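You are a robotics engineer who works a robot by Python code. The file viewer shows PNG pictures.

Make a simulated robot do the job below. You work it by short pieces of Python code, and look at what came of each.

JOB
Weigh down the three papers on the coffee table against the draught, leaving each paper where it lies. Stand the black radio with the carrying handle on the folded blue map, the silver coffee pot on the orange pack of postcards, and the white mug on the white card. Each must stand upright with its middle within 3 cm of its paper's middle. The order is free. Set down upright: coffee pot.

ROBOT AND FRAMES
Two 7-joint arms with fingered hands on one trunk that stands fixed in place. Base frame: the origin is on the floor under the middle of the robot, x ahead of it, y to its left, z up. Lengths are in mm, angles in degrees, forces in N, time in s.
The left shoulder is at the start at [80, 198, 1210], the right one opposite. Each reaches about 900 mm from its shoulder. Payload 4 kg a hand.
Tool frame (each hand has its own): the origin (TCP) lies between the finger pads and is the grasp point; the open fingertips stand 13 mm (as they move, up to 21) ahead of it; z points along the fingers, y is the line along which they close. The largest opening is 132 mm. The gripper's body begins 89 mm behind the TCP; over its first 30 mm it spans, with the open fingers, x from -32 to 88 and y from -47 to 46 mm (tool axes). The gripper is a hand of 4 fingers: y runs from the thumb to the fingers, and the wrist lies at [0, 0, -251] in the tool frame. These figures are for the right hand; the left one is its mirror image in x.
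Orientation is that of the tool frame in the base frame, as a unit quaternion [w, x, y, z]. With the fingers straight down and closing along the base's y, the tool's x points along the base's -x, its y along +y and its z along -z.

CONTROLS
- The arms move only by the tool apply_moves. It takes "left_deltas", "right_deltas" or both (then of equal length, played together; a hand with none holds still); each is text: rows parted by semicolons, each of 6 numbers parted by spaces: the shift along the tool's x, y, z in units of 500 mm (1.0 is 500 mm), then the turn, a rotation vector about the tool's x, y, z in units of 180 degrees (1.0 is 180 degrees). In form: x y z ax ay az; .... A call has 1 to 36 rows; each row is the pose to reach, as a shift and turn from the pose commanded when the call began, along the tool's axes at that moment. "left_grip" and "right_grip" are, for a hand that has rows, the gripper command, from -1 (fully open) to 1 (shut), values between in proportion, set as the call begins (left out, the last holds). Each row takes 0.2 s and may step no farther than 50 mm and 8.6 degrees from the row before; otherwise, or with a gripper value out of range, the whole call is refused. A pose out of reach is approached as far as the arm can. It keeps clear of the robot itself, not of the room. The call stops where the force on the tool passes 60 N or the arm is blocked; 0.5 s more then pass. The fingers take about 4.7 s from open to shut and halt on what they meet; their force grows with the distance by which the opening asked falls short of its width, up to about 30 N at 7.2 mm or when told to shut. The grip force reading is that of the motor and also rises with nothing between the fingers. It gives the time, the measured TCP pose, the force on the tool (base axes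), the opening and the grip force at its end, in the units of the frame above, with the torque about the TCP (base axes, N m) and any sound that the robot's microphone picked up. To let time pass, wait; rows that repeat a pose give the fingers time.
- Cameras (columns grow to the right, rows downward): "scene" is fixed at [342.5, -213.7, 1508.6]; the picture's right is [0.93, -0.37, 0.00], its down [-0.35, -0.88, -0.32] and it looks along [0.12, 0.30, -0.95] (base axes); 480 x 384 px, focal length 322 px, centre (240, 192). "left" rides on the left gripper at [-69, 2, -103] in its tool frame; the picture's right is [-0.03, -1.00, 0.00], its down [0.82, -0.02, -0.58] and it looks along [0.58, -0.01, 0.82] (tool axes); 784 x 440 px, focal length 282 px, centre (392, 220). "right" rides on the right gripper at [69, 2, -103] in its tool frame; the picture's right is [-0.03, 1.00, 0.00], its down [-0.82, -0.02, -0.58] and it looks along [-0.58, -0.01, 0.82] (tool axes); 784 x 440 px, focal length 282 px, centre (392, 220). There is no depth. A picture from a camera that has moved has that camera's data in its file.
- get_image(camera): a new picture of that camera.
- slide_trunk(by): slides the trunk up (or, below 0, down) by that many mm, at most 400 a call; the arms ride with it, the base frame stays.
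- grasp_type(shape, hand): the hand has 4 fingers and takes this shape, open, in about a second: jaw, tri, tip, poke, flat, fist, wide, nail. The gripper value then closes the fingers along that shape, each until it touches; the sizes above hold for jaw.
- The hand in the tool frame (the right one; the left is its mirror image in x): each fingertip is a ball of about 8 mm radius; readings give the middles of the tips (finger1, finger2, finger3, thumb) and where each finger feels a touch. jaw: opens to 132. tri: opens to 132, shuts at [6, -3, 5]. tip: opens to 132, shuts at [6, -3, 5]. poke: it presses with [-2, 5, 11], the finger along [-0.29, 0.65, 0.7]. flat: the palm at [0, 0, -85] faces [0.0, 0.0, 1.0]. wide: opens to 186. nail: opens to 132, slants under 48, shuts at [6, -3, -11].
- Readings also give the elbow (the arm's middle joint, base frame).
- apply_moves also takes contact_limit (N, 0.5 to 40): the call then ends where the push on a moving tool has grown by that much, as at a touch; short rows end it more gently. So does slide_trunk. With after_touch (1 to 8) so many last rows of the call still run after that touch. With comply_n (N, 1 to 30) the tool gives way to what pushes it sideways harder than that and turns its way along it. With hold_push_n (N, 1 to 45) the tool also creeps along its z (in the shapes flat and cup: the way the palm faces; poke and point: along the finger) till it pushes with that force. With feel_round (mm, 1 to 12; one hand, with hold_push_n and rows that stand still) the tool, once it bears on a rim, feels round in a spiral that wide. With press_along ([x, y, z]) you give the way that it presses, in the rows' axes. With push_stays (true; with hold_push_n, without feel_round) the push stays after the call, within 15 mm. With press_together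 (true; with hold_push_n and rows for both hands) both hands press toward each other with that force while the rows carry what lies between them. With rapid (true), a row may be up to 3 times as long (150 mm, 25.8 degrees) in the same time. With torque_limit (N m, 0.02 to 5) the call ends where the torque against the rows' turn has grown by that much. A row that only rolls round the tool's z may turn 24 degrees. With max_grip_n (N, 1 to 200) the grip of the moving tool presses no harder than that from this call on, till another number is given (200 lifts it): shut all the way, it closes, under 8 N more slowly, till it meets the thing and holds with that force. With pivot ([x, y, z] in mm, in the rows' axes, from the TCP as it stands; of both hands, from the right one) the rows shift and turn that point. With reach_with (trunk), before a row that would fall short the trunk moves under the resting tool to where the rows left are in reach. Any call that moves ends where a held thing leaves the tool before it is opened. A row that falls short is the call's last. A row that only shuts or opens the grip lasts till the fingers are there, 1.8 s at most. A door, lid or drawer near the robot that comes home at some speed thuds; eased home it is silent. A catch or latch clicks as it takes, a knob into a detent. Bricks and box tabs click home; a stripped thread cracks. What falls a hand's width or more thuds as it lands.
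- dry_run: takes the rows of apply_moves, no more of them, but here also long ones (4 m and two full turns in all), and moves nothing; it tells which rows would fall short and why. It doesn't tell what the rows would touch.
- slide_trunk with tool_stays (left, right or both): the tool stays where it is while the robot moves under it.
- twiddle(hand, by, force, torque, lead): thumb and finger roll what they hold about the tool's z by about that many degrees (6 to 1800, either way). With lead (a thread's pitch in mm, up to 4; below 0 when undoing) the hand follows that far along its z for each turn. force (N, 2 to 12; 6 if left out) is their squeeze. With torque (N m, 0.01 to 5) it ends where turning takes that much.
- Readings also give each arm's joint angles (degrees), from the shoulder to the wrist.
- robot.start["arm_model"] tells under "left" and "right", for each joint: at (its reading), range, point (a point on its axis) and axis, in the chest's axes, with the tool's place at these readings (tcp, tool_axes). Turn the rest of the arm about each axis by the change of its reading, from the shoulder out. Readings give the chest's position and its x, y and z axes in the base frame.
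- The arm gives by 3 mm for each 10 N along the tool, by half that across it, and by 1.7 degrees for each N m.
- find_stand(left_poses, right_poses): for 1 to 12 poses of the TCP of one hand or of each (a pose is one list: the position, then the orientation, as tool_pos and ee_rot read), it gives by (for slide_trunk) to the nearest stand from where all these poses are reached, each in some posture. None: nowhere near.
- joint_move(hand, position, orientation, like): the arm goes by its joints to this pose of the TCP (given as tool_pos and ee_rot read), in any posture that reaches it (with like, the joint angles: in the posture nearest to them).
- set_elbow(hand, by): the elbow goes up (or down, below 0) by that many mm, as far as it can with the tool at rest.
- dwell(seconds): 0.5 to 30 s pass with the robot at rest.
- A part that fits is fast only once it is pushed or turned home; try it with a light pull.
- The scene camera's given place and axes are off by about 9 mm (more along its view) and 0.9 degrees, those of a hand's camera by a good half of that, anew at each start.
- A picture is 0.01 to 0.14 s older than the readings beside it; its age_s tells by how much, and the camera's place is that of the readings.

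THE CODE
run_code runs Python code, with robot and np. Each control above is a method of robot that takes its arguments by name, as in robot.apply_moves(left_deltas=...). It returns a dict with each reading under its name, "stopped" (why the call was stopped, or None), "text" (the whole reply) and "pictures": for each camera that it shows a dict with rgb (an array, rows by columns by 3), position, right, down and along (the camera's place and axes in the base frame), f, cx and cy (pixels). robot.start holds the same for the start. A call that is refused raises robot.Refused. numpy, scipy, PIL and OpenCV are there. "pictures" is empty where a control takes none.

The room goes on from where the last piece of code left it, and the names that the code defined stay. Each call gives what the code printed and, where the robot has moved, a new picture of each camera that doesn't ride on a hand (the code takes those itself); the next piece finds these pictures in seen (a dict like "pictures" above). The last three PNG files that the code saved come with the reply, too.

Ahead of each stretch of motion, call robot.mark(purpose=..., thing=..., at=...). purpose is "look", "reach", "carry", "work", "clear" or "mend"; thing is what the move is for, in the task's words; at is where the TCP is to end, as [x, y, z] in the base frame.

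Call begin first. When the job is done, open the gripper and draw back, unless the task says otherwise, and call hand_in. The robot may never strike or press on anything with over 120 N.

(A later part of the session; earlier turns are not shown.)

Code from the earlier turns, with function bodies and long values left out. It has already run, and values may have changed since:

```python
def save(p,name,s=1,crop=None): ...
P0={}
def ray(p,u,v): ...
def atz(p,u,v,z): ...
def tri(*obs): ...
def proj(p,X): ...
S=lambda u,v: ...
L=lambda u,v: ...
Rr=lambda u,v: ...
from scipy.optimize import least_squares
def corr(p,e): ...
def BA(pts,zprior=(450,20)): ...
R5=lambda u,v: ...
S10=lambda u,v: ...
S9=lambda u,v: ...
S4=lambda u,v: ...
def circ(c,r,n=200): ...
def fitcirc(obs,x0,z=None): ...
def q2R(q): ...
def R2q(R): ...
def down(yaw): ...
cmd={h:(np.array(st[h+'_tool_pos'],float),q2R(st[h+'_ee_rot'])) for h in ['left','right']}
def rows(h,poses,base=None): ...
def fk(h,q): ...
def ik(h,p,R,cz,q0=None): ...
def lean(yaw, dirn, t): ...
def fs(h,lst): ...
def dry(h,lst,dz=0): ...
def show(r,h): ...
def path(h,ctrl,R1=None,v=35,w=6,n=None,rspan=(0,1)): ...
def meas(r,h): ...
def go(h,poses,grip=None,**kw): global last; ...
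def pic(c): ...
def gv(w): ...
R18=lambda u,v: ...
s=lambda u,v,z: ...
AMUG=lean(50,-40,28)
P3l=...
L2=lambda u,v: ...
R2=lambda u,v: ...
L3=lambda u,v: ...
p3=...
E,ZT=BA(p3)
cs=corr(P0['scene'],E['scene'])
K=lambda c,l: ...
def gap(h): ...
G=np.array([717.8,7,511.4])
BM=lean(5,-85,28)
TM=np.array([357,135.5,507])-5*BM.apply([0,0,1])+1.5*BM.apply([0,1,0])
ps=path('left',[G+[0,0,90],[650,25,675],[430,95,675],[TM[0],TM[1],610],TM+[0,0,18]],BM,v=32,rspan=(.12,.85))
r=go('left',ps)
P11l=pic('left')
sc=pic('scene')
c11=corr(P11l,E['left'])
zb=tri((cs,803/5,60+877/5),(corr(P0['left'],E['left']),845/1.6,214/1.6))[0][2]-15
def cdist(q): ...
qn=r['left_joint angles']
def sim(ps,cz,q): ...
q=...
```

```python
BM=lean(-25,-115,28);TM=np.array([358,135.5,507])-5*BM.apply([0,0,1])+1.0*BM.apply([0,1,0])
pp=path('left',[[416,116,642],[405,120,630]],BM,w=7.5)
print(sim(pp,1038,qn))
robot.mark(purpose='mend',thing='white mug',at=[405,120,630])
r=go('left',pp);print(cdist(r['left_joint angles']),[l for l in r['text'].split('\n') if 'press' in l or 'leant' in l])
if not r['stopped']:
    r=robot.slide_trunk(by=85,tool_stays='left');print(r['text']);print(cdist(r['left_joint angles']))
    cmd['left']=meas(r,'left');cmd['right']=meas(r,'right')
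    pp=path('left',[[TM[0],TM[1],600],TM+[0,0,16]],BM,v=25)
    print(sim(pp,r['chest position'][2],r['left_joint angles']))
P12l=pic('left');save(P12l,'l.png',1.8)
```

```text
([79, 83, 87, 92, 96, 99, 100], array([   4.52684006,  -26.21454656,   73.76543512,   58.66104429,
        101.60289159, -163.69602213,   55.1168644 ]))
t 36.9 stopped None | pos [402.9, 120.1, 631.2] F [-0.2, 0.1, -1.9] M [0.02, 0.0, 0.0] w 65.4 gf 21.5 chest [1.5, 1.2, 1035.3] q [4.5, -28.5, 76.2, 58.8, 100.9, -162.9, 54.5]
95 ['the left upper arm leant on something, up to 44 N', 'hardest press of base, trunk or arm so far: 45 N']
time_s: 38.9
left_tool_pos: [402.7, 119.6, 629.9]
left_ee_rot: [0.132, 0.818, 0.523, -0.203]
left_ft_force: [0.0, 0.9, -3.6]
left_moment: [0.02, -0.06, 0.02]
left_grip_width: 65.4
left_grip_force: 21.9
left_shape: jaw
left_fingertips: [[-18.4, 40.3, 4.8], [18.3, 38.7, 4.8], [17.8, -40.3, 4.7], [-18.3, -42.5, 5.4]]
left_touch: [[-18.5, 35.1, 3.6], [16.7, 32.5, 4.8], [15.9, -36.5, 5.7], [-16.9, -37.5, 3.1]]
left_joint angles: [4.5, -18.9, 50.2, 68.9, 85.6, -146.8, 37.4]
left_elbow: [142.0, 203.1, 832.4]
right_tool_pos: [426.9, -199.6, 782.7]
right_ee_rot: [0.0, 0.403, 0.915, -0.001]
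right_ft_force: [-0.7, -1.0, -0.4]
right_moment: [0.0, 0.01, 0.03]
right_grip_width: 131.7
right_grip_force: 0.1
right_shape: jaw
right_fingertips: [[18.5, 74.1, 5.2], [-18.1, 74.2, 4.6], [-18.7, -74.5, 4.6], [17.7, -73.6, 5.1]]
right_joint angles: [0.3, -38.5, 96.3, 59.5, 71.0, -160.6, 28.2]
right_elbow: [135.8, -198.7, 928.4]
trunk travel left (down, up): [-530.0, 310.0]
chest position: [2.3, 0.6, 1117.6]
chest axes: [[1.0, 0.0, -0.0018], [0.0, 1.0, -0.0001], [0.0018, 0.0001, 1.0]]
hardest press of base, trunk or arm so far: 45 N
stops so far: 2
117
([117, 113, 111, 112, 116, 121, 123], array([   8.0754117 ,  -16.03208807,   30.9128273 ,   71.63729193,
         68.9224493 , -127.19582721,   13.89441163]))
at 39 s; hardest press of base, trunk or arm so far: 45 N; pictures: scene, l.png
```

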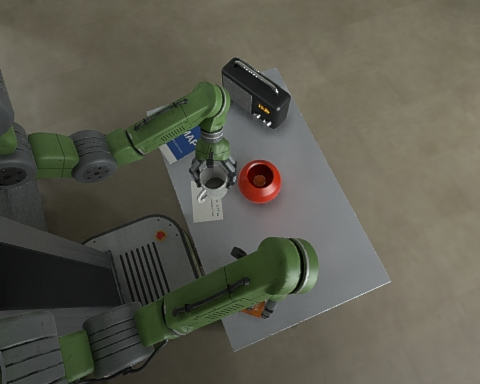

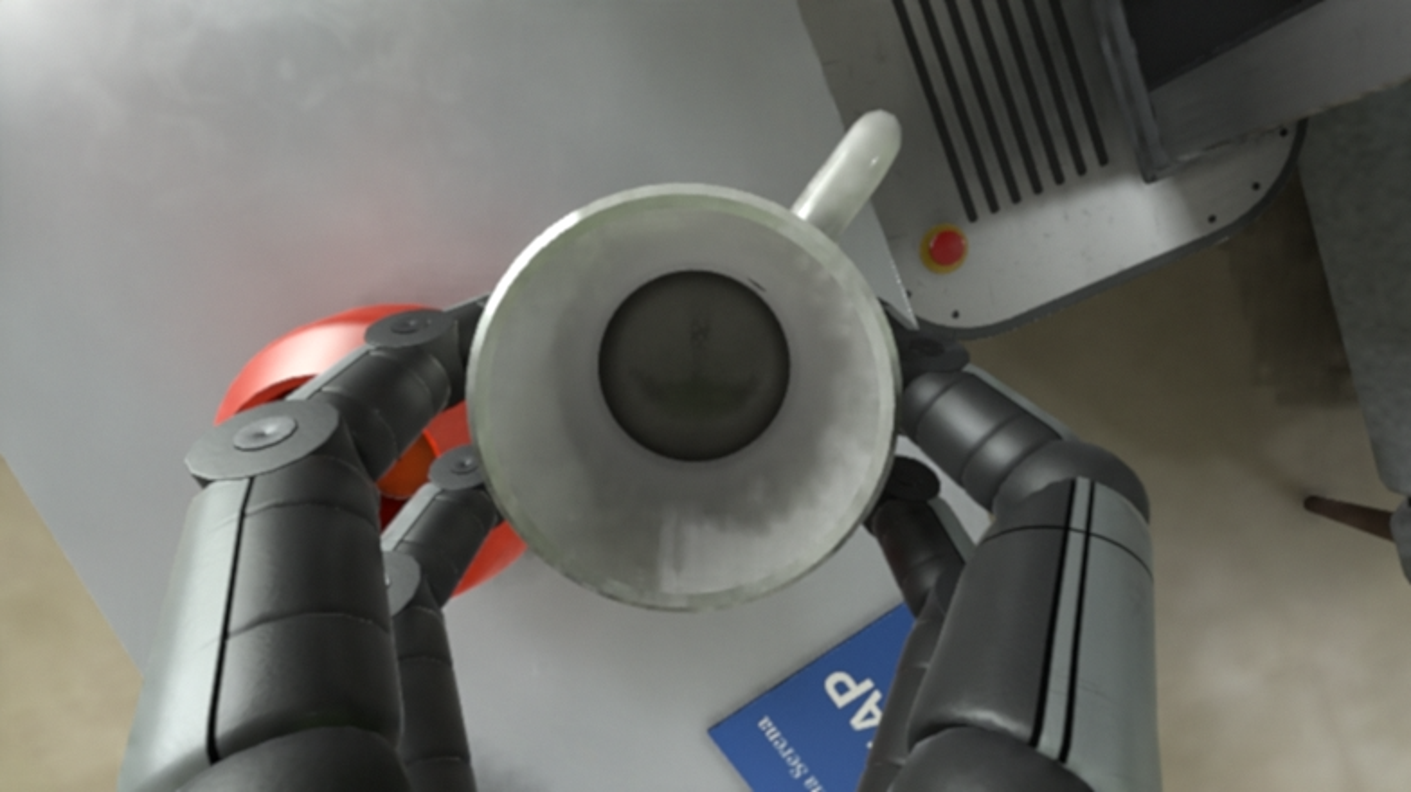

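```python
TM=np.array([356.5,135.5,507])-5*BM.apply([0,0,1])+1.0*BM.apply([0,1,0])
robot.mark(purpose='carry',thing='white mug',at=TM.round(0).tolist())
r=go('left',path('left',[[TM[0],TM[1],610],TM+[0,0,16]],BM,v=25));print(cdist(r['left_joint angles']))
if not r['stopped']:
    r=go('left',[(TM+[0,0,z],BM) for z in [11,7,4,2,0,-2,-4,-6]],contact_limit=3)
P13l=pic('left');save(P13l,'l.png',1.6);sc=pic('scene');save(sc,'s.png',5,(130,40,350,250))
```

```text
t 41.5 stopped None | pos [357.4, 136.7, 527.2] F [0.6, 0.2, -2.9] M [0.02, -0.03, 0.04] w 65.4 gf 22.0 chest [2.1, 0.6, 1117.6] q [7.8, -17.1, 31.8, 72.1, 68.6, -127.1, 13.8]
120
t 43.6 stopped stopped in row 8 (left hand): the force on the tool changed by as much as was asked; the commanded pose now lies on the row's line, as far along as the tool got | pos [358.7, 137.3, 511.6] F [-0.3, 0.0, -1.6] M [0.06, -0.08, -0.01] w 65.4 gf 22.6 chest [1.9, 0.6, 1117.6] q [7.9, -15.3, 29.0, 70.4, 66.0, -123.1, 10.2]
at 44 s; hardest press of base, trunk or arm so far: 45 N; pictures: scene, l.png, s.png
```

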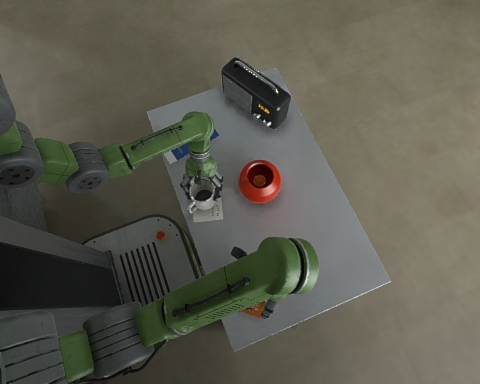

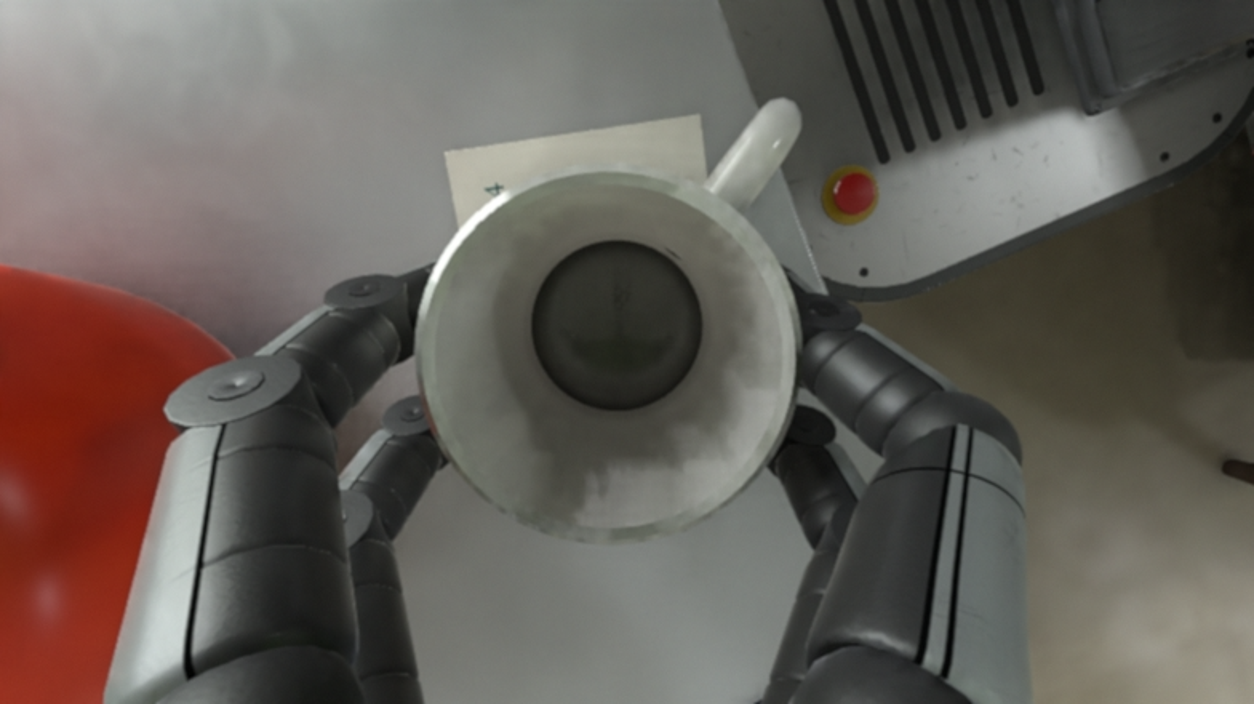

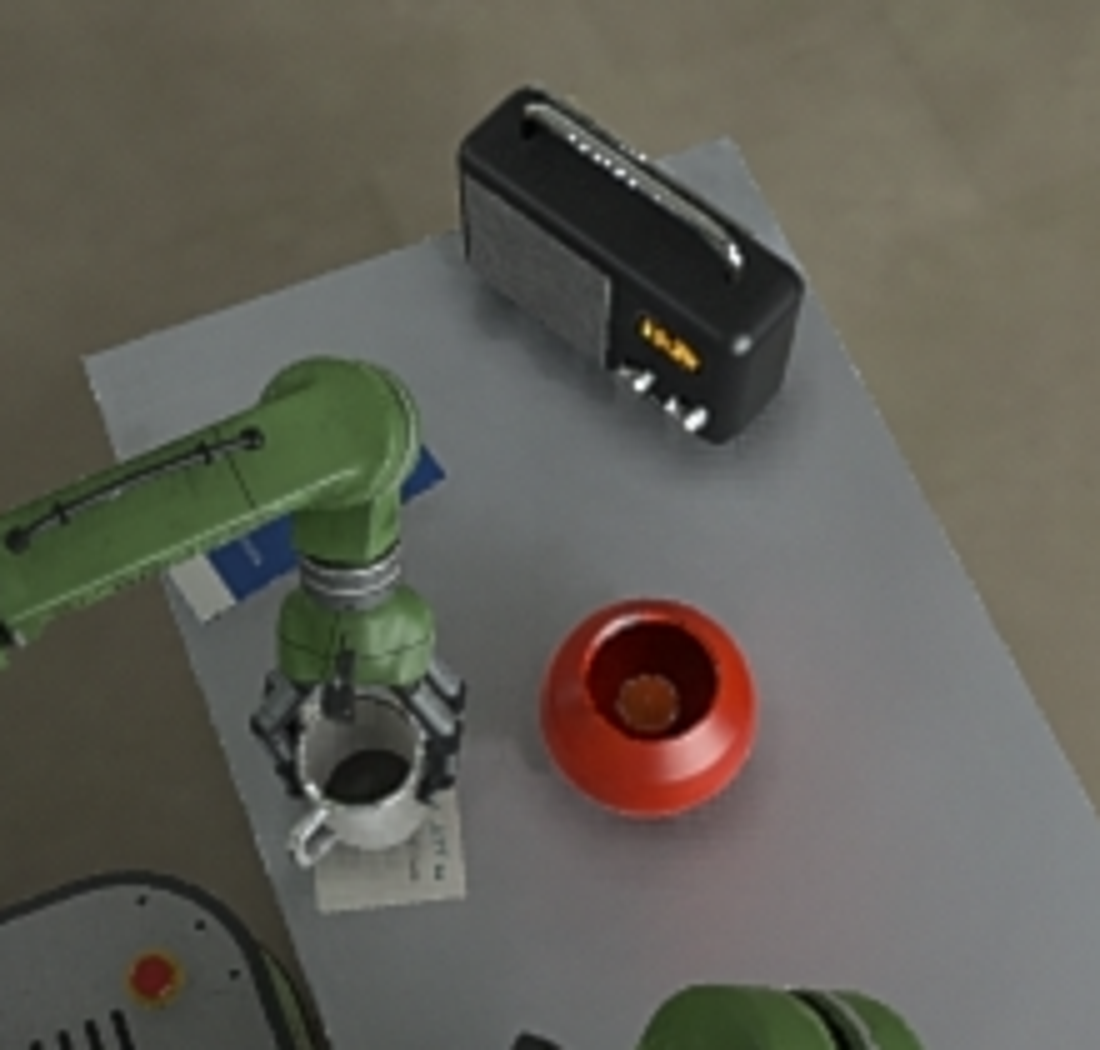

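```python
print('display',tri(S10(538,638),(c11,72/1.8,710/1.8)))
print('bottom',[atz(*S10(*q),448)[:2].round(0) for q in [(135,480),(640,845),(762,715)]])
for z in [575,585,595]:
    cc=np.array([atz(*S10(*q),z)[:2].round(0) for q in [(112,255),(675,668),(818,510),(255,110)]]);print(z,cc.tolist(),cc.mean(0))
for z in [605,615,625]:print(z,atz(*S10(465,298),z))
AR=lean(27,27,13);zb_=BM.apply([0,0,1])
p0=cmd['left'][0].copy();cmd['left']=(np.array([TM[0],TM[1],p0[2]]),BM)
PRE=np.array([658,428,612])-90*AR.apply([0,0,1])
pp=path('left',[TM-110*zb_,[500,300,715],PRE],AR,v=38,rspan=(.25,.95))
o,q=sim(pp,1118,r['left_joint angles']);print(o,q.round(0))
d=robot.dry_run(left_deltas=rows('left',pp+[(np.array([658,428,612]),AR)]));print(d['text'])
if 'fall short' not in d['text'] and min(o)>105:
    robot.mark(purpose='clear',thing='white mug',at=TM.round(0).tolist())
    r=go('left',[cmd['left']],grip=gv(108))
    if r['left_grip_width']>98:
        robot.mark(purpose='reach',thing='black radio with the carrying handle',at=PRE.round(0).tolist())
        r=go('left',pp)
P14l=pic('left');save(P14l,'l.png',1.8);sc=pic('scene');save(sc,'s.png',8,(170,150,300,250))
```

```text
display (array([646.4, 324.5, 571.3]), [3.2, 3.2])
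bottom [array([566., 523.]), array([685., 302.]), array([750., 336.])]
575 [[565.0, 526.0], [682.0, 298.0], [753.0, 337.0], [635.0, 566.0]] [658.75 431.75]
585 [[563.0, 518.0], [679.0, 292.0], [749.0, 331.0], [632.0, 558.0]] [655.75 424.75]
595 [[561.0, 510.0], [675.0, 287.0], [744.0, 325.0], [629.0, 549.0]] [652.25 417.75]
605 [663.72264589 440.88149451 605.        ]
615 [660.20108633 433.67767089 615.        ]
625 [656.67952677 426.47384726 625.        ]
[126, 124, 123, 121, 119, 120, 119, 118, 121, 127, 137, 149, 162, 177, 191, 206, 220, 230, 240, 247, 249] [  21.   29.   27.   47.   34. -110.   41.]
every row is in reach
left fingertips at the last pose, as now bent (base frame): [[703.0, 428.0, 617.0], [685.0, 460.0, 617.0], [615.0, 425.0, 598.0], [632.0, 392.0, 598.0]]
t 45.3 stopped None | pos [357.9, 135.2, 510.4] F [-1.2, -0.2, -0.3] M [0.02, -0.01, -0.01] w 105.0 gf 0.0 chest [1.8, 0.6, 1117.6] q [7.8, -15.3, 29.0, 70.3, 66.1, -123.2, 10.3]
t 49.9 stopped None | pos [640.8, 417.1, 700.3] F [0.3, -0.1, 0.7] M [-0.01, 0.0, -0.01] w 105.0 gf 0.1 chest [2.8, 1.3, 1115.4] q [20.7, 28.4, 28.4, 47.5, 34.6, -111.5, 42.0]
at 50 s; hardest press of base, trunk or arm so far: 45 N; pictures: scene, l.png, s.png
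```

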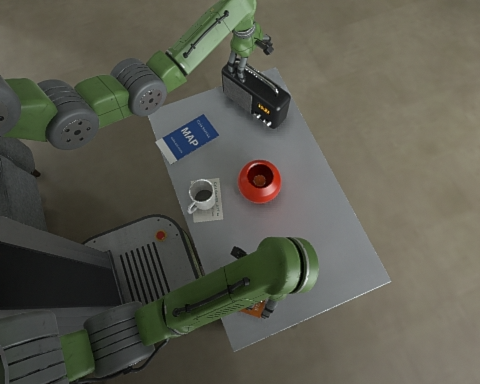

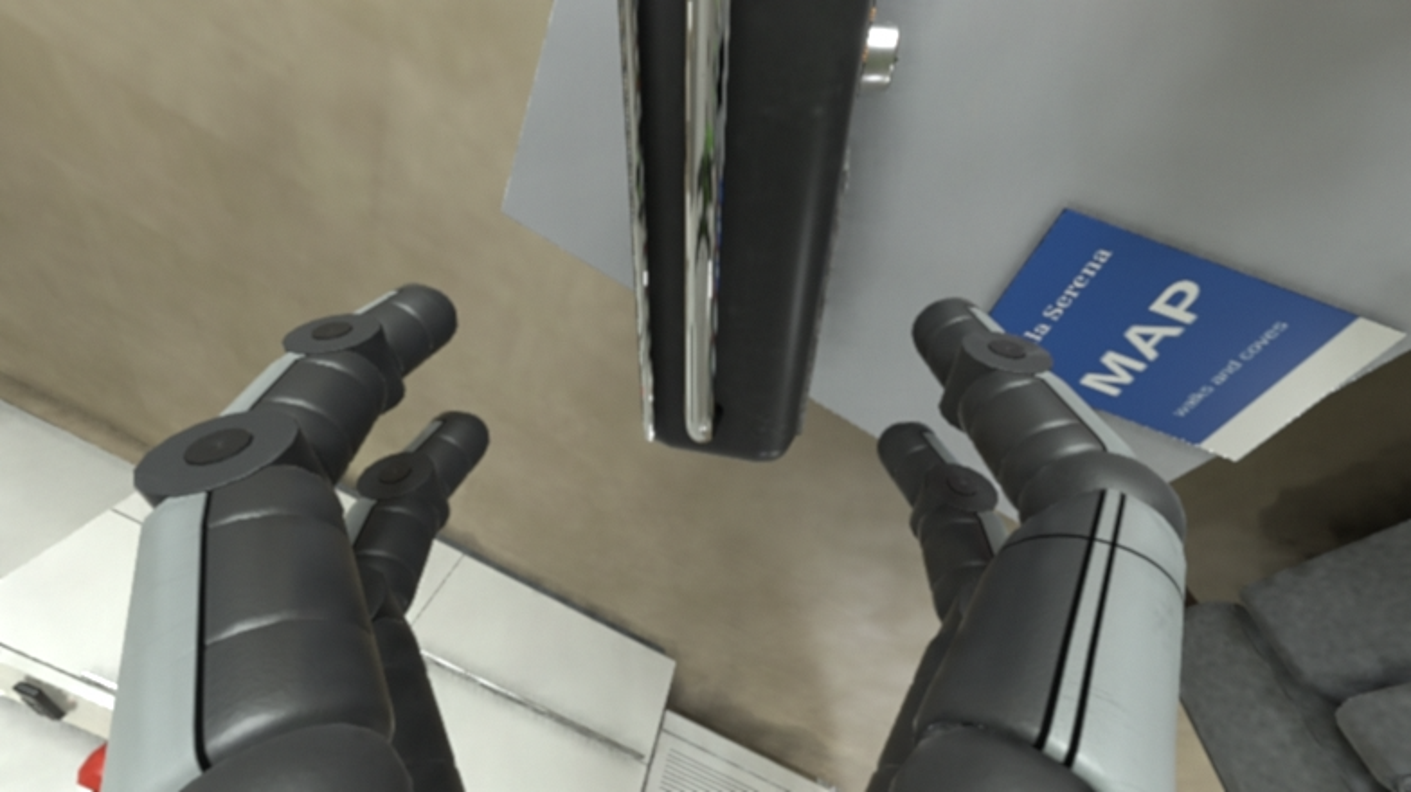

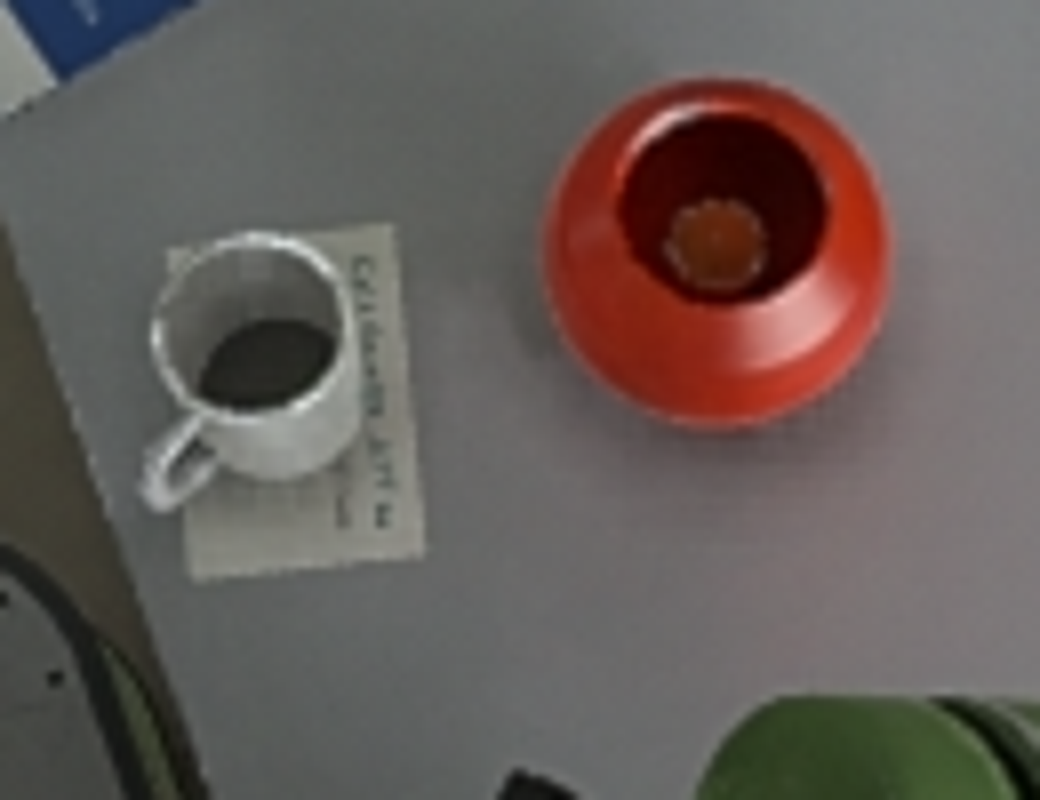

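```python
L14=lambda u,v:(P14l,u/1.8,v/1.8)
p4=[(list(o),h) for o,h in p3]
for i,ob in [(14,L14(502,209)),(16,L14(1066,209)),(2,L14(1405,333)),(1,L14(1235,460)),(8,(P13l,445/1.6,152/1.6)),(6,(P13l,700/1.6,114/1.6))]:p4[i][0].append(ob)
E4,z4=BA(p4)
cs=corr(P0['scene'],E4['scene']);c14=corr(P14l,E4['left']);l14=lambda u,v:(c14,u/1.8,v/1.8)
print('handle end',tri(l14(700,428),S10(262,172)),'foot',tri(l14(712,412),S10(258,215)),'corner',tri(l14(783,459),S10(120,250)),'ant',tri(l14(651,440),S10(275,125)))
# handle line: plane from hand camera, cut by scene rays
o,d1=ray(*l14(707,10));_,d2=ray(*l14(700,400));n=np.cross(d1,d2)
for q in [(300,185),(465,295),(625,412),(668,462)]:
    o2,d=ray(*S10(*q));print((o2+d*((o-o2)@n)/(d@n)).round(1))
for z in [615,625,635]:print(z,np.linalg.norm(atz(*l14(684,120),z)-atz(*l14(726,120),z)))
for z in [585,595,605]:print(z,[atz(*l14(*q),z).round(0) for q in [(650,443),(790,462),(622,10),(868,10)]])
save(P14l,'l.png',5,(310,0,520,270))
acc=np.mean([pic('scene')['rgb'].astype(float) for _ in range(8)],0)
save({'rgb':(255*(acc/255)**.6).astype(np.uint8)},'s.png',10,(210,45,310,140))
```

```text
cost 32.56773245541714 z 447.8449814102532 2.610782494233957
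[[ 2.93  0.27 -5.45 -0.22 -0.03  0.24]
 [ 4.71 -7.19  0.51 -0.41  0.27 -0.19]
 [-4.9   2.88  6.84 -0.   -0.12  0.1 ]]
[[ 269.2  548.3  447.9]
 [ 261.5  409.7  451.8]
 [ 284.8  302.3  450.8]
 [ 290.6  416.3  451.9]
 [ 313.2  309.2  451.8]
 [ 331.3  216.7  448.5]
 [ 291.3   71.9  448.1]
 [ 427.4  191.   448.8]
 [ 387.6   45.2  448.5]
 [ 381.2 -288.7  453.2]
 [ 809.  -346.4  447.8]
 [ 659.5 -226.5  648.2]
 [ 719.6    3.8  540.5]
 [ 270.3 -345.8  447.5]
 [ 807.5  546.1  448.2]
 [ 299.1 -222.   452.8]
 [ 489.8  346.9  451.9]]
handle end (array([618.1, 494.5, 616.6]), [2.1, 2.1]) foot (array([615.2, 492.4, 601.5]), [0.4, 0.4]) corner (array([568. , 502.4, 593.8]), [0.8, 0.8]) ant (array([633.2, 521.6, 608.1]), [0.8, 0.8])
[623.3 474.1 633.4]
[655.2 409.6 638.1]
[686.4 350.5 635.1]
[697.  336.7 620.9]
615 13.955766588727538
625 13.18467056725967
635 12.41357454579163
585 [array([631., 548., 585.]), array([560., 508., 585.]), array([723., 370., 585.]), array([650., 331., 585.])]
595 [array([632., 538., 595.]), array([565., 500., 595.]), array([720., 368., 595.]), array([650., 331., 595.])]
605 [array([633., 528., 605.]), array([569., 492., 605.]), array([716., 367., 605.]), array([650., 331., 605.])]
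at 50 s; hardest press of base, trunk or arm so far: 45 N; pictures: l.png, s.png
```

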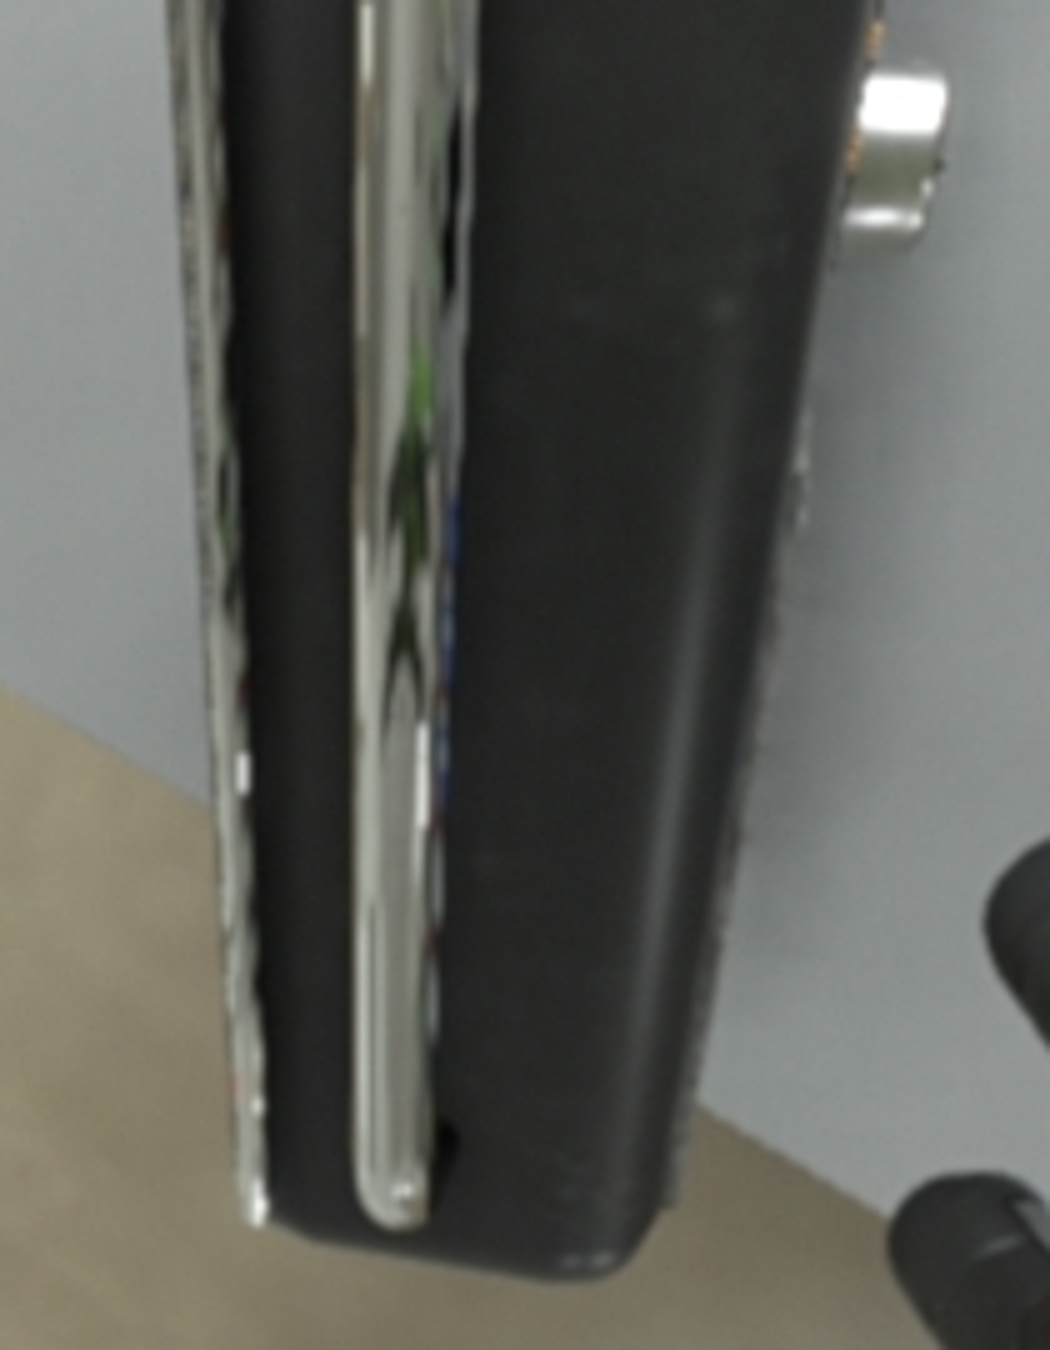

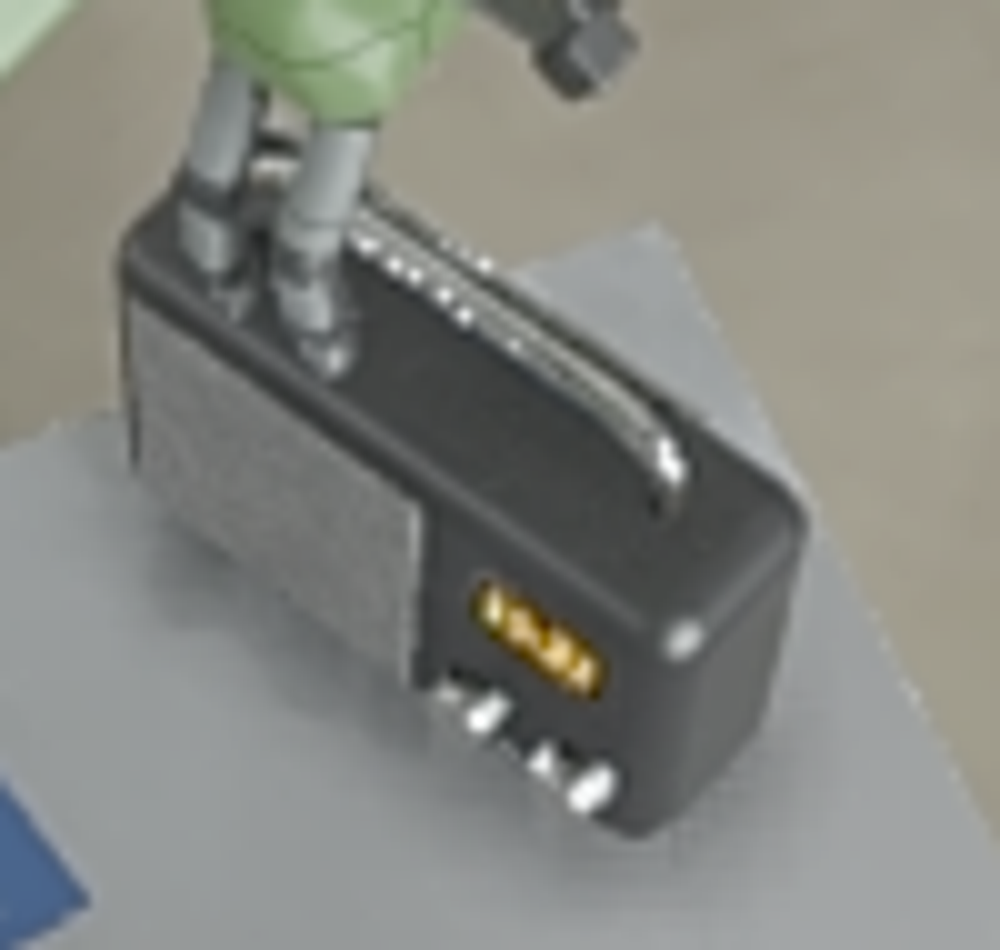

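```python
pT,RT=meas(r,'left');tips=pT+RT.apply(r['left_fingertips'])
for nm,EE in [('nom',{k:np.zeros(6) for k in E}),('E',E),('E4',E4)]:
    a=corr(P0['scene'],EE['scene']);b=corr(P14l,EE['left'])
    print(nm,'scene tips',((proj(a,tips[2:])-[210,45])*10).round(0).tolist(),'hand tips',(proj(b,tips)*1.8).round(0).tolist())
    o,d1=ray(b,707/1.8,10/1.8);_,d2=ray(b,700/1.8,400/1.8);n=np.cross(d1,d2)
    H=[]
    for u,v in [(262,172),(465,295),(668,462),(258,215),(662,505)]:
        o2,d=ray(a,210+u/10,45+v/10);H.append(o2+d*((o-o2)@n)/(d@n))
    H=np.array(H);print(H.round(0).tolist());print('  tool',RT.inv().apply(H-pT).round(1).tolist())
    print('  far end by hand cam',RT.inv().apply(atz(b,700/1.8,428/1.8,H[0,2])-pT).round(1))
```

```text
nom scene tips [[262.0, 294.0], [354.0, 360.0]] hand tips [[440.0, 297.0], [479.0, 418.0], [927.0, 432.0], [967.0, 308.0]]
[[619.0, 509.0, 608.0], [657.0, 424.0, 625.0], [699.0, 349.0, 610.0], [622.0, 521.0, 572.0], [705.0, 356.0, 574.0]]
  tool [[91.0, 0.3, 95.2], [-2.0, 0.7, 77.0], [-87.8, 1.1, 92.2], [100.4, 0.3, 132.5], [-83.9, 1.1, 129.2]]
  far end by hand cam [91.5  0.1 95.1]
E scene tips [[269.0, 302.0], [359.0, 368.0]] hand tips [[436.0, 308.0], [476.0, 427.0], [925.0, 445.0], [967.0, 325.0]]
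[[616.0, 508.0, 614.0], [656.0, 425.0, 629.0], [699.0, 351.0, 612.0], [619.0, 521.0, 577.0], [704.0, 358.0, 575.0]]
  tool [[91.8, -1.0, 89.0], [-0.6, 0.5, 73.0], [-86.1, 1.8, 90.7], [101.4, -1.0, 126.6], [-81.9, 1.9, 128.3]]
  far end by hand cam [84.1 -1.1 88.9]
E4 scene tips [[250.0, 286.0], [341.0, 351.0]] hand tips [[415.0, 323.0], [458.0, 440.0], [908.0, 455.0], [946.0, 336.0]]
[[617.0, 492.0, 623.0], [655.0, 410.0, 638.0], [697.0, 337.0, 621.0], [620.0, 504.0, 587.0], [702.0, 344.0, 585.0]]
  tool [[77.1, -5.4, 78.6], [-13.7, -4.5, 62.7], [-97.8, -3.7, 79.7], [86.3, -5.6, 115.4], [-93.9, -3.8, 116.5]]
  far end by hand cam [70.8 -5.6 78.5]
at 50 s; hardest press of base, trunk or arm so far: 45 N; pictures: none, as the robot has not moved
```

```python
pR,RR=meas(robot.start,'right');tr=pR+RR.apply(robot.start['right_fingertips'])
known=[(P14l,X,np.array(uv)/1.8,2.0) for X,uv in zip(tips,[(422,319),(461,440),(906,451),(946,333)])]
known+=[(P0['right'],X,np.array(uv)/1.8,2.0) for X,uv in zip(tr,[(1062,272),(1008,410),(435,425),(379,292)])]
known+=[(P0['scene'],X,np.array(uv)/10+[210,45],.8) for X,uv in zip(tips[2:],[(236,298),(332,355)])]
known+=[(P0['scene'],np.array([718.3,4.6,540.5]),np.array([130+772/4,40+583/4]),.6),(P0['scene'],np.array([662.8,-225.6,646]),np.array([130+886/4,40+866/4]),.6)]
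def BA2(pts):
    names=['scene','left','right']
    x0=np.concatenate([np.concatenate([E4[n] for n in names]),[448]]+[tri(*o)[0] for o,_ in pts])
    sig=np.array([5,5,8,.55,.55,.55]+[4,4,5,.35,.35,.35]*2)
    def f(x):
        E={n:x[6*i:6*i+6] for i,n in enumerate(names)};cache={}
        def cc(p):
            if id(p) not in cache:cache[id(p)]=corr(p,E[p['name']])
            return cache[id(p)]
        r=list(x[:18]/sig)
        for i,(o,h) in enumerate(pts):
            X=x[19+3*i:22+3*i]
            for p,u,v in o:r+=list((proj(cc(p),X)-[u,v])/(.6 if p['name']=='scene' else 1.2))
            if h is not None:r.append((X[2]-x[18]-h)/1.5)
        for p,X,uv,sg in known:r+=list((proj(cc(p),X)-uv)/sg)
        return np.array(r)
    s=least_squares(f,x0,loss='soft_l1');print(s.cost,s.x[18],s.x[:18].reshape(3,6).round(2),s.fun[-2*len(known):].round(1))
    return {n:s.x[6*i:6*i+6] for i,n in enumerate(names)},s.x[18]
E5,ZT=BA2(p4)
cs=a=corr(P0['scene'],E5['scene']);b=corr(P14l,E5['left'])
o,d1=ray(b,707/1.8,10/1.8);_,d2=ray(b,700/1.8,400/1.8);n=np.cross(d1,d2);H=[]
for u,v in [(262,172),(465,295),(668,462)]:
    o2,d=ray(a,210+u/10,45+v/10);H.append(o2+d*((o-o2)@n)/(d@n))
H=np.array(H);print(H.round(1),RT.inv().apply(H-pT).round(1),RT.inv().apply(atz(b,700/1.8,428/1.8,H[0,2])-pT).round(1))
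cz_=tri((b,783/1.8,459/1.8),S10(120,250));print(cz_)
cc=np.array([atz(*S10(*q),cz_[0][2]) for q in [(112,255),(675,668),(818,510),(255,110)]]);print('body',cc.round(0),cc.mean(0))
print('bottom',[atz(*S10(*q),ZT)[:2].round(0) for q in [(135,480),(640,845),(762,715)]])
MAP=np.mean([atz(*S4(*q),ZT+4) for q in [(101,408),(165,498),(357,379),(295,295)]],0);print('map',MAP)
print('card',np.mean([atz(*S4(*q),ZT) for q in [(243,564),(256,731),(373,717),(357,552)]],0),'mug',atz(cs,170+252/8,150+328/8,541))
```

```text
23.571256208379737 449.00574800093915 [[ 8.32 -1.83 -6.03 -0.28 -0.26  0.33]
 [ 4.26 -6.01 -0.63 -0.23  0.24 -0.18]
 [-3.1   4.36  7.44  0.1  -0.26  0.11]] [-0.6  0.3  0.4 -0.9  0.5  0.1 -0.1 -0.   0.2  1.  -0.3 -0.2  0.2 -1.4
  0.2  0.9  1.  -1.1  0.4  0.  -1.1  0.7  0.9 -1. ]
[[617.6 489.8 626.6]
 [656.  407.6 641.5]
 [697.7 335.  623.9]] [[ 74.8  -4.8  75.1]
 [-15.8  -3.9  59.3]
 [-99.5  -3.1  76.8]] [68.7 -5.  75. ]
(array([569.1, 500.9, 596.7]), [0.8, 0.8])
body [[566. 501. 597.]
 [678. 279. 597.]
 [747. 316. 597.]
 [634. 539. 597.]] [656.21764237 408.60844362 596.7       ]
bottom [array([571., 515.]), array([687., 294.]), array([753., 327.])]
map [377.15366384 379.06803538 453.005748  ]
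card [360.64008791 131.68072854 449.005748  ] mug [354.25280831 135.57843813 541.        ]
at 50 s; hardest press of base, trunk or arm so far: 45 N; pictures: none, as the robot has not moved
```

```python
BAR=np.array([656.5,410.5,639]);GR=BAR+3*AR.apply([0,0,1])
robot.mark(purpose='reach',thing='black radio with the carrying handle',at=GR.round(0).tolist())
r=go('left',path('left',[GR-30*AR.apply([0,0,1]),GR],AR,n=10),grip=gv(38),contact_limit=8,max_grip_n=200)
P15l=pic('left');save(P15l,'l.png',1.8)
acc=np.mean([pic('scene')['rgb'].astype(float) for _ in range(4)],0)
save({'rgb':(255*(acc/255)**.6).astype(np.uint8)},'s.png',10,(210,45,310,140))
```

```text
t 53.3 stopped None | pos [658.3, 409.3, 635.6] F [0.9, 0.2, 0.3] M [0.03, -0.01, 0.01] w 38.2 gf 0.0 chest [2.9, 1.2, 1115.4] q [19.3, 35.0, 17.5, 40.1, 26.8, -95.5, 36.3]
at 53 s; hardest press of base, trunk or arm so far: 45 N; pictures: scene, l.png, s.png
```

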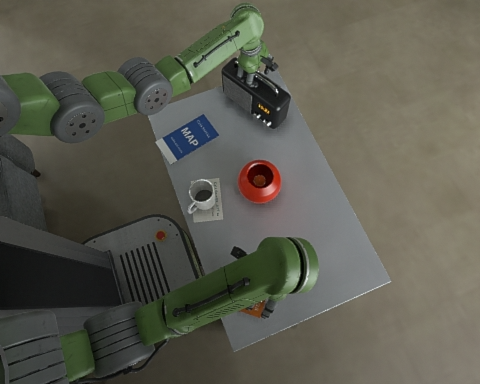

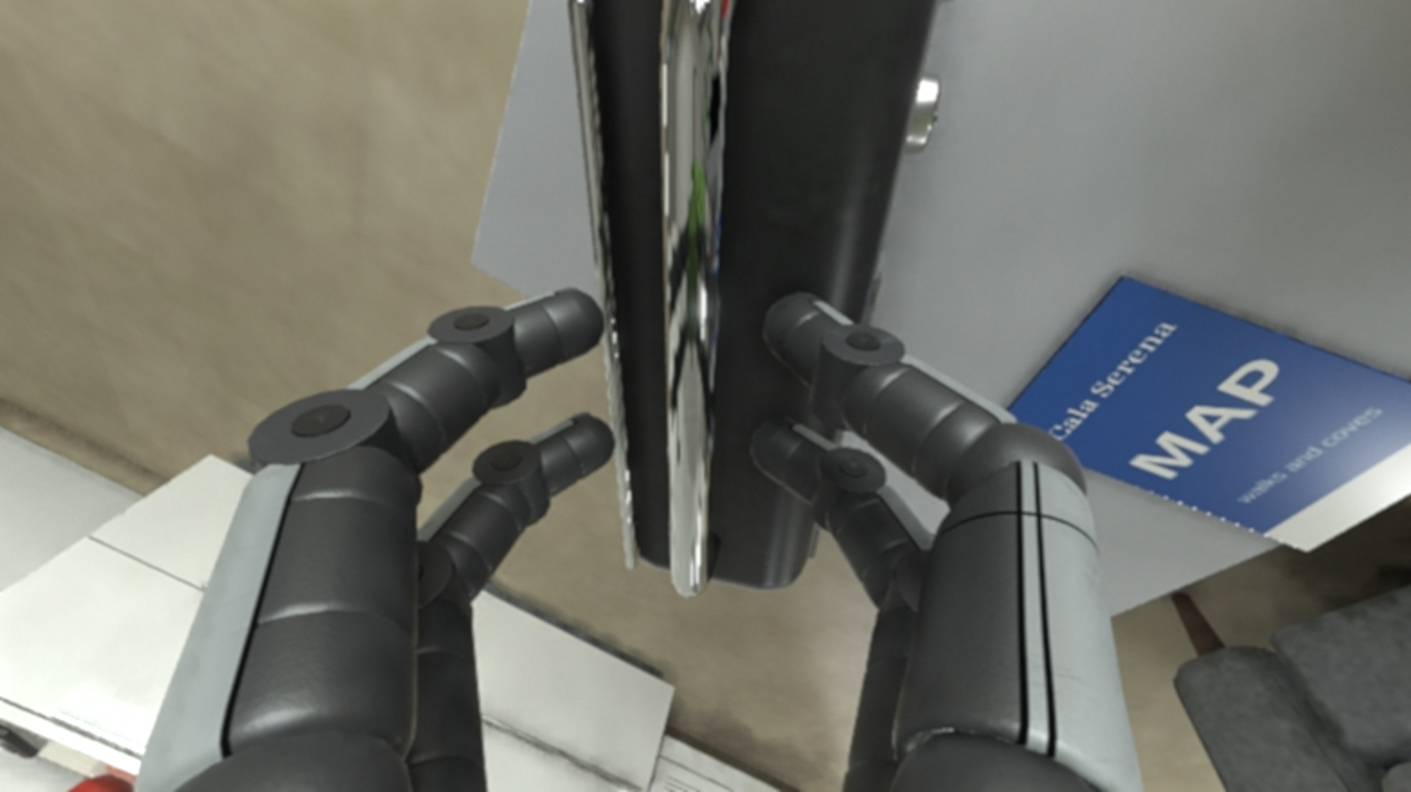

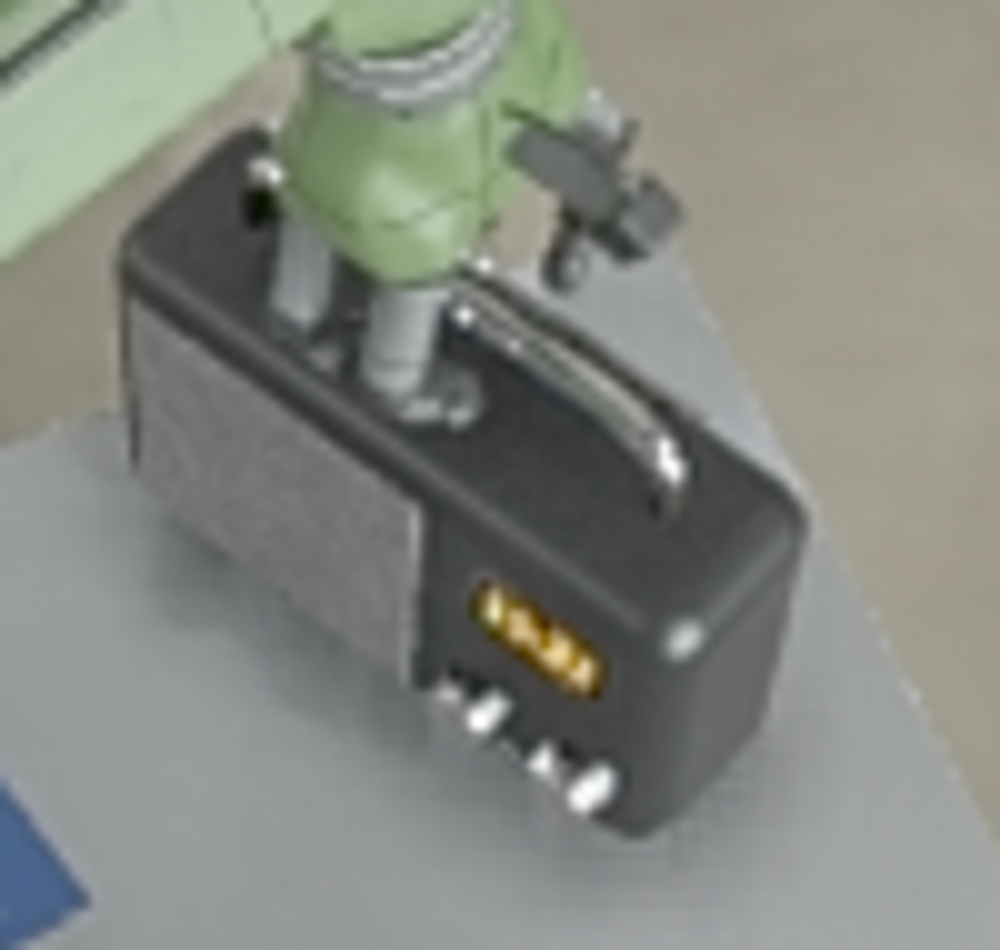

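```python
b1=corr(P14l,E5['left']);b2=corr(P15l,E5['left']);pT,RT=meas(r,'left')
for nm,u1,u2 in [('end',(700,430),(689,580)),('ant',(651,438),(631,564)),('corner',(783,459),(789,586))]:
    print(nm,tri(*K(b1,[u1]),*K(b2,[u2])))
print(tri(*K(b2,[(689,580)]),S10(262,172)))
from scipy.ndimage import map_coordinates
def edges(p,X):
    u,v=proj(p,X);g=p['rgb'].astype(float).max(2);us=np.arange(u-26,u+26,.1)
    pr=np.mean([map_coordinates(g,[np.full_like(us,v+k),us],order=1) for k in (-2,-1,0,1,2)],0);i=np.where(pr>80)[0];return us[i[0]],us[i[-1]],v
ax=AR.apply([1,0,0])
for z in [632,636,640,644]:
    out=[]
    for s_ in [-40,-30,-20,-10,0,10,20,30]:
        X=np.array([656.5,410.5,z])+s_*ax;w=[]
        for p in (b1,b2):
            u,v=proj(p,X);g=p['rgb'].astype(float).max(2);hw=17 if p is b1 else 24;us=np.arange(u-hw,u+hw,.1)
            pr=np.mean([map_coordinates(g,[np.full_like(us,v+k),us],order=1) for k in (-2,-1,0,1,2)],0);i=np.where(pr>85)[0]
            w.append((us[i[-1]]-us[i[0]])*((X-p['position'])@p['along'])/282)
        out.append(w)
    print(z,np.mean(out,0).round(2))
o,d1=ray(b2,696/1.8,100/1.8);_,d2=ray(b2,689/1.8,550/1.8);n=np.cross(d1,d2)
for u,v in [(262,172),(465,295),(520,335),(668,462)]:
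    o2,d=ray(cs,210+u/10,45+v/10);X=o2+d*((o-o2)@n)/(d@n);print(X.round(1),RT.inv().apply(X-pT).round(1))
print(((proj(cs,pT+RT.apply(r['left_fingertips']))-[210,45])*10).round(0))
```

```text
end (array([620.3, 483.8, 628.6]), [0.4, 0.4])
ant (array([634.8, 522. , 608.8]), [0.5, 0.5])
corner (array([569.2, 501.9, 594.8]), [0.8, 0.8])
(array([618.3, 492. , 623.5]), [0.3, 0.3])
632 [10.48 10.29]
636 [10.25  9.06]
640 [9.94 9.85]
644 [9.66 9.41]
[618.2 491.4 624.6] [91.3 -1.5 11.7]
[655.9 407.3 641.9] [-0.6 -1.6 -6.8]
[666.4 386.6 641.3] [-23.9  -1.5  -6.4]
[697.2 334.3 625.1] [-84.6  -1.1   9.8]
[[565. 276.]
 [480. 214.]
 [378. 336.]
 [463. 400.]]
at 53 s; hardest press of base, trunk or arm so far: 45 N; pictures: none, as the robot has not moved
```

```python
GR2=GR-1.0*AR.apply([0,1,0])+[0,0,0.5]
r=go('left',[(GR2,AR)]*8,grip=1)
print(r.get('left_touch'),r['left_fingertips'],r.get('left_mean force'))
P16l=pic('left');save(P16l,'l.png',1.8)
for cz,yaw in [(1115,27),(1185,27),(1185,12),(1185,0),(1215,12),(1215,0),(1235,12)]:
    B=lean(yaw,yaw,13);T=np.array([377,380,GR[2]+4])
    o,q=sim([([520,400,GR[2]+cz-1115],AR),(T+[25,0,45],B),(T+[0,0,20],B),(T,B),(T+[0,0,50],B)],cz,r['left_joint angles']);print(cz,yaw,o,q.round(0))
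```

```text
t 55.9 stopped None | pos [657.3, 409.3, 633.8] F [0.7, -1.1, -4.3] M [0.04, -0.04, -0.05] w 11.0 gf 30.3 chest [4.2, 1.4, 1116.2] q [19.3, 34.2, 18.1, 40.7, 27.0, -96.0, 36.4]
[[-17.6, 4.1, 1.9], [17.6, 4.3, 2.2], [18.3, -6.2, 2.7], [-18.9, -7.1, 1.4]] [[-17.8, 9.8, 4.3], [18.0, 9.0, 4.0], [17.9, -10.9, 4.1], [-18.5, -11.1, 3.9]] [0.15, 0.03, -0.49]
1115 27 [167, 95, 88, 90, 83] [  32.  -31.   51.   97.   49. -132.   43.]
1185 27 [167, 103, 96, 99, 92] [  32.  -27.   38.   96.   40. -116.   33.]
1185 12 [167, 107, 101, 104, 97] [  35.  -26.   37.   96.   45. -118.   17.]
1185 0 [167, 111, 106, 108, 101] [  37.  -24.   37.   95.   49. -120.    6.]
1215 12 [167, 110, 104, 107, 100] [  35.  -25.   34.   94.   41. -111.   13.]
1215 0 [167, 114, 109, 112, 104] [  37.  -23.   33.   93.   45. -113.    1.]
1235 12 [167, 112, 107, 111, 102] [  35.  -24.   31.   92.   39. -106.   11.]
at 56 s; hardest press of base, trunk or arm so far: 45 N; pictures: scene, l.png
```

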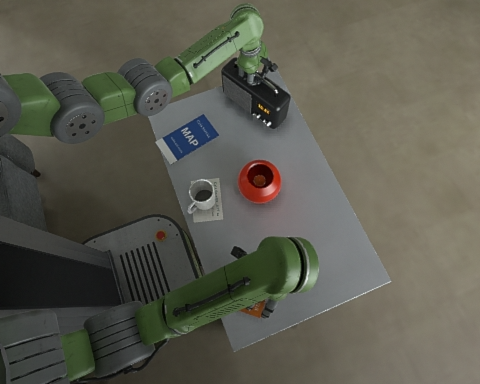

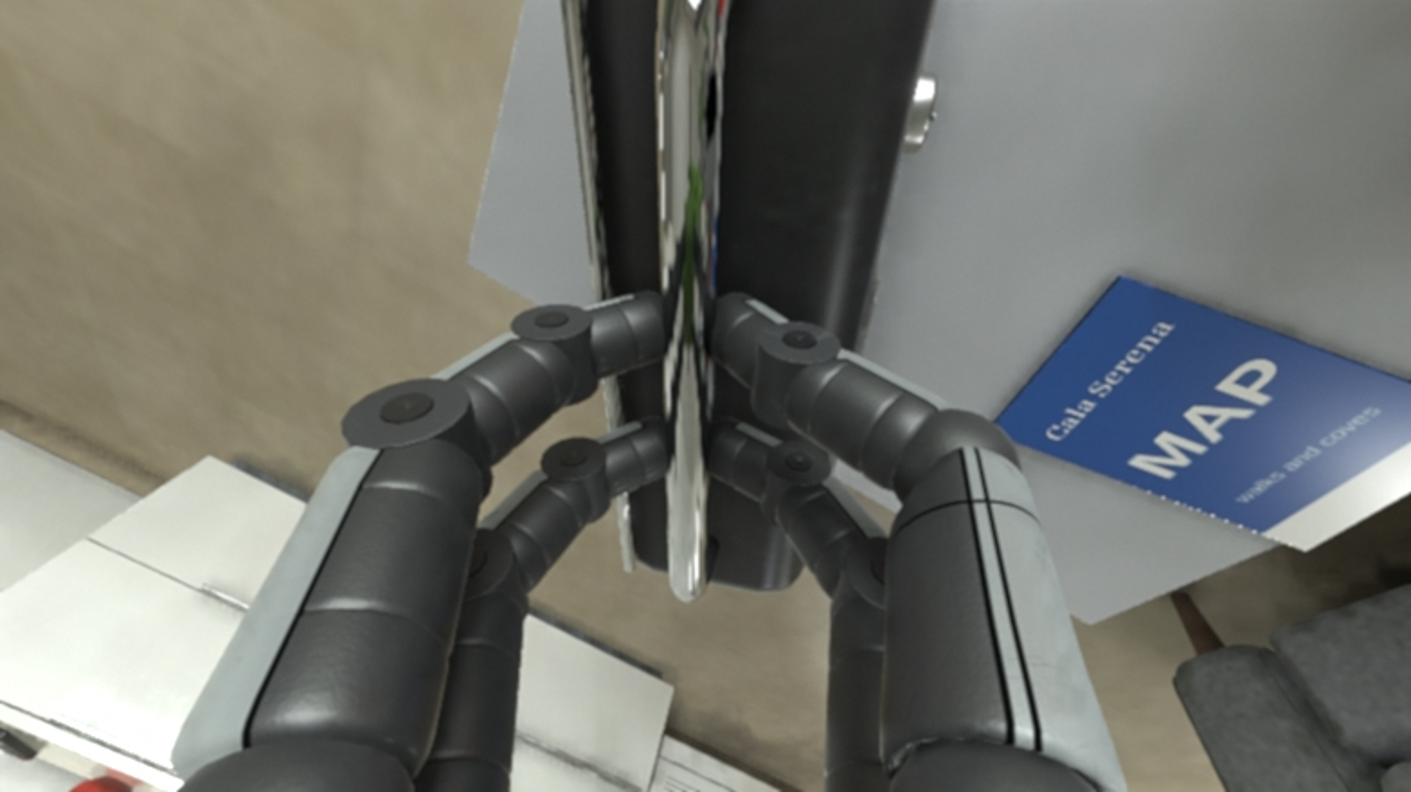

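```python
def worst(p,R,cz):
    q0,e=ik('left',np.array(p),R,cz,[35,-25,40,85,45,-115,15]);out=[]
    for j4 in [55,65,75,85,95]:
        def f(x):
            q=np.r_[x[:3],j4,x[3:]];P,T=fk('left',q);return np.r_[P[-1]+[2,0,cz]-p,(T*R.inv()).as_rotvec()*300]
        s_=least_squares(f,np.r_[q0[:3],q0[4:]]);out.append(cdist(np.r_[s_.x[:3],j4,s_.x[3:]]))
    return out
for cz,yaw in [(1185,0),(1215,12),(1215,0),(1215,-15),(1245,12),(1245,0),(1245,-15)]:
    B=lean(yaw,yaw,13);print(cz,yaw,worst(np.array([377,380,660]),B,cz),worst(np.array([377,380,690]),B,cz))
```

```text
1185 0 [55, 63, 74, 88, 106] [49, 57, 68, 82, 99]
1215 12 [57, 65, 77, 91, 110] [49, 58, 68, 83, 101]
1215 0 [62, 71, 82, 97, 116] [55, 63, 74, 88, 106]
1215 -15 [71, 79, 91, 106, 125] [64, 72, 83, 98, 116]
1245 12 [65, 74, 86, 102, 122] [57, 65, 77, 91, 110]
1245 0 [70, 79, 92, 108, 127] [62, 71, 82, 97, 116]
1245 -15 [79, 88, 100, 117, 137] [71, 79, 91, 106, 125]
at 56 s; hardest press of base, trunk or arm so far: 45 N; pictures: none, as the robot has not moved
```

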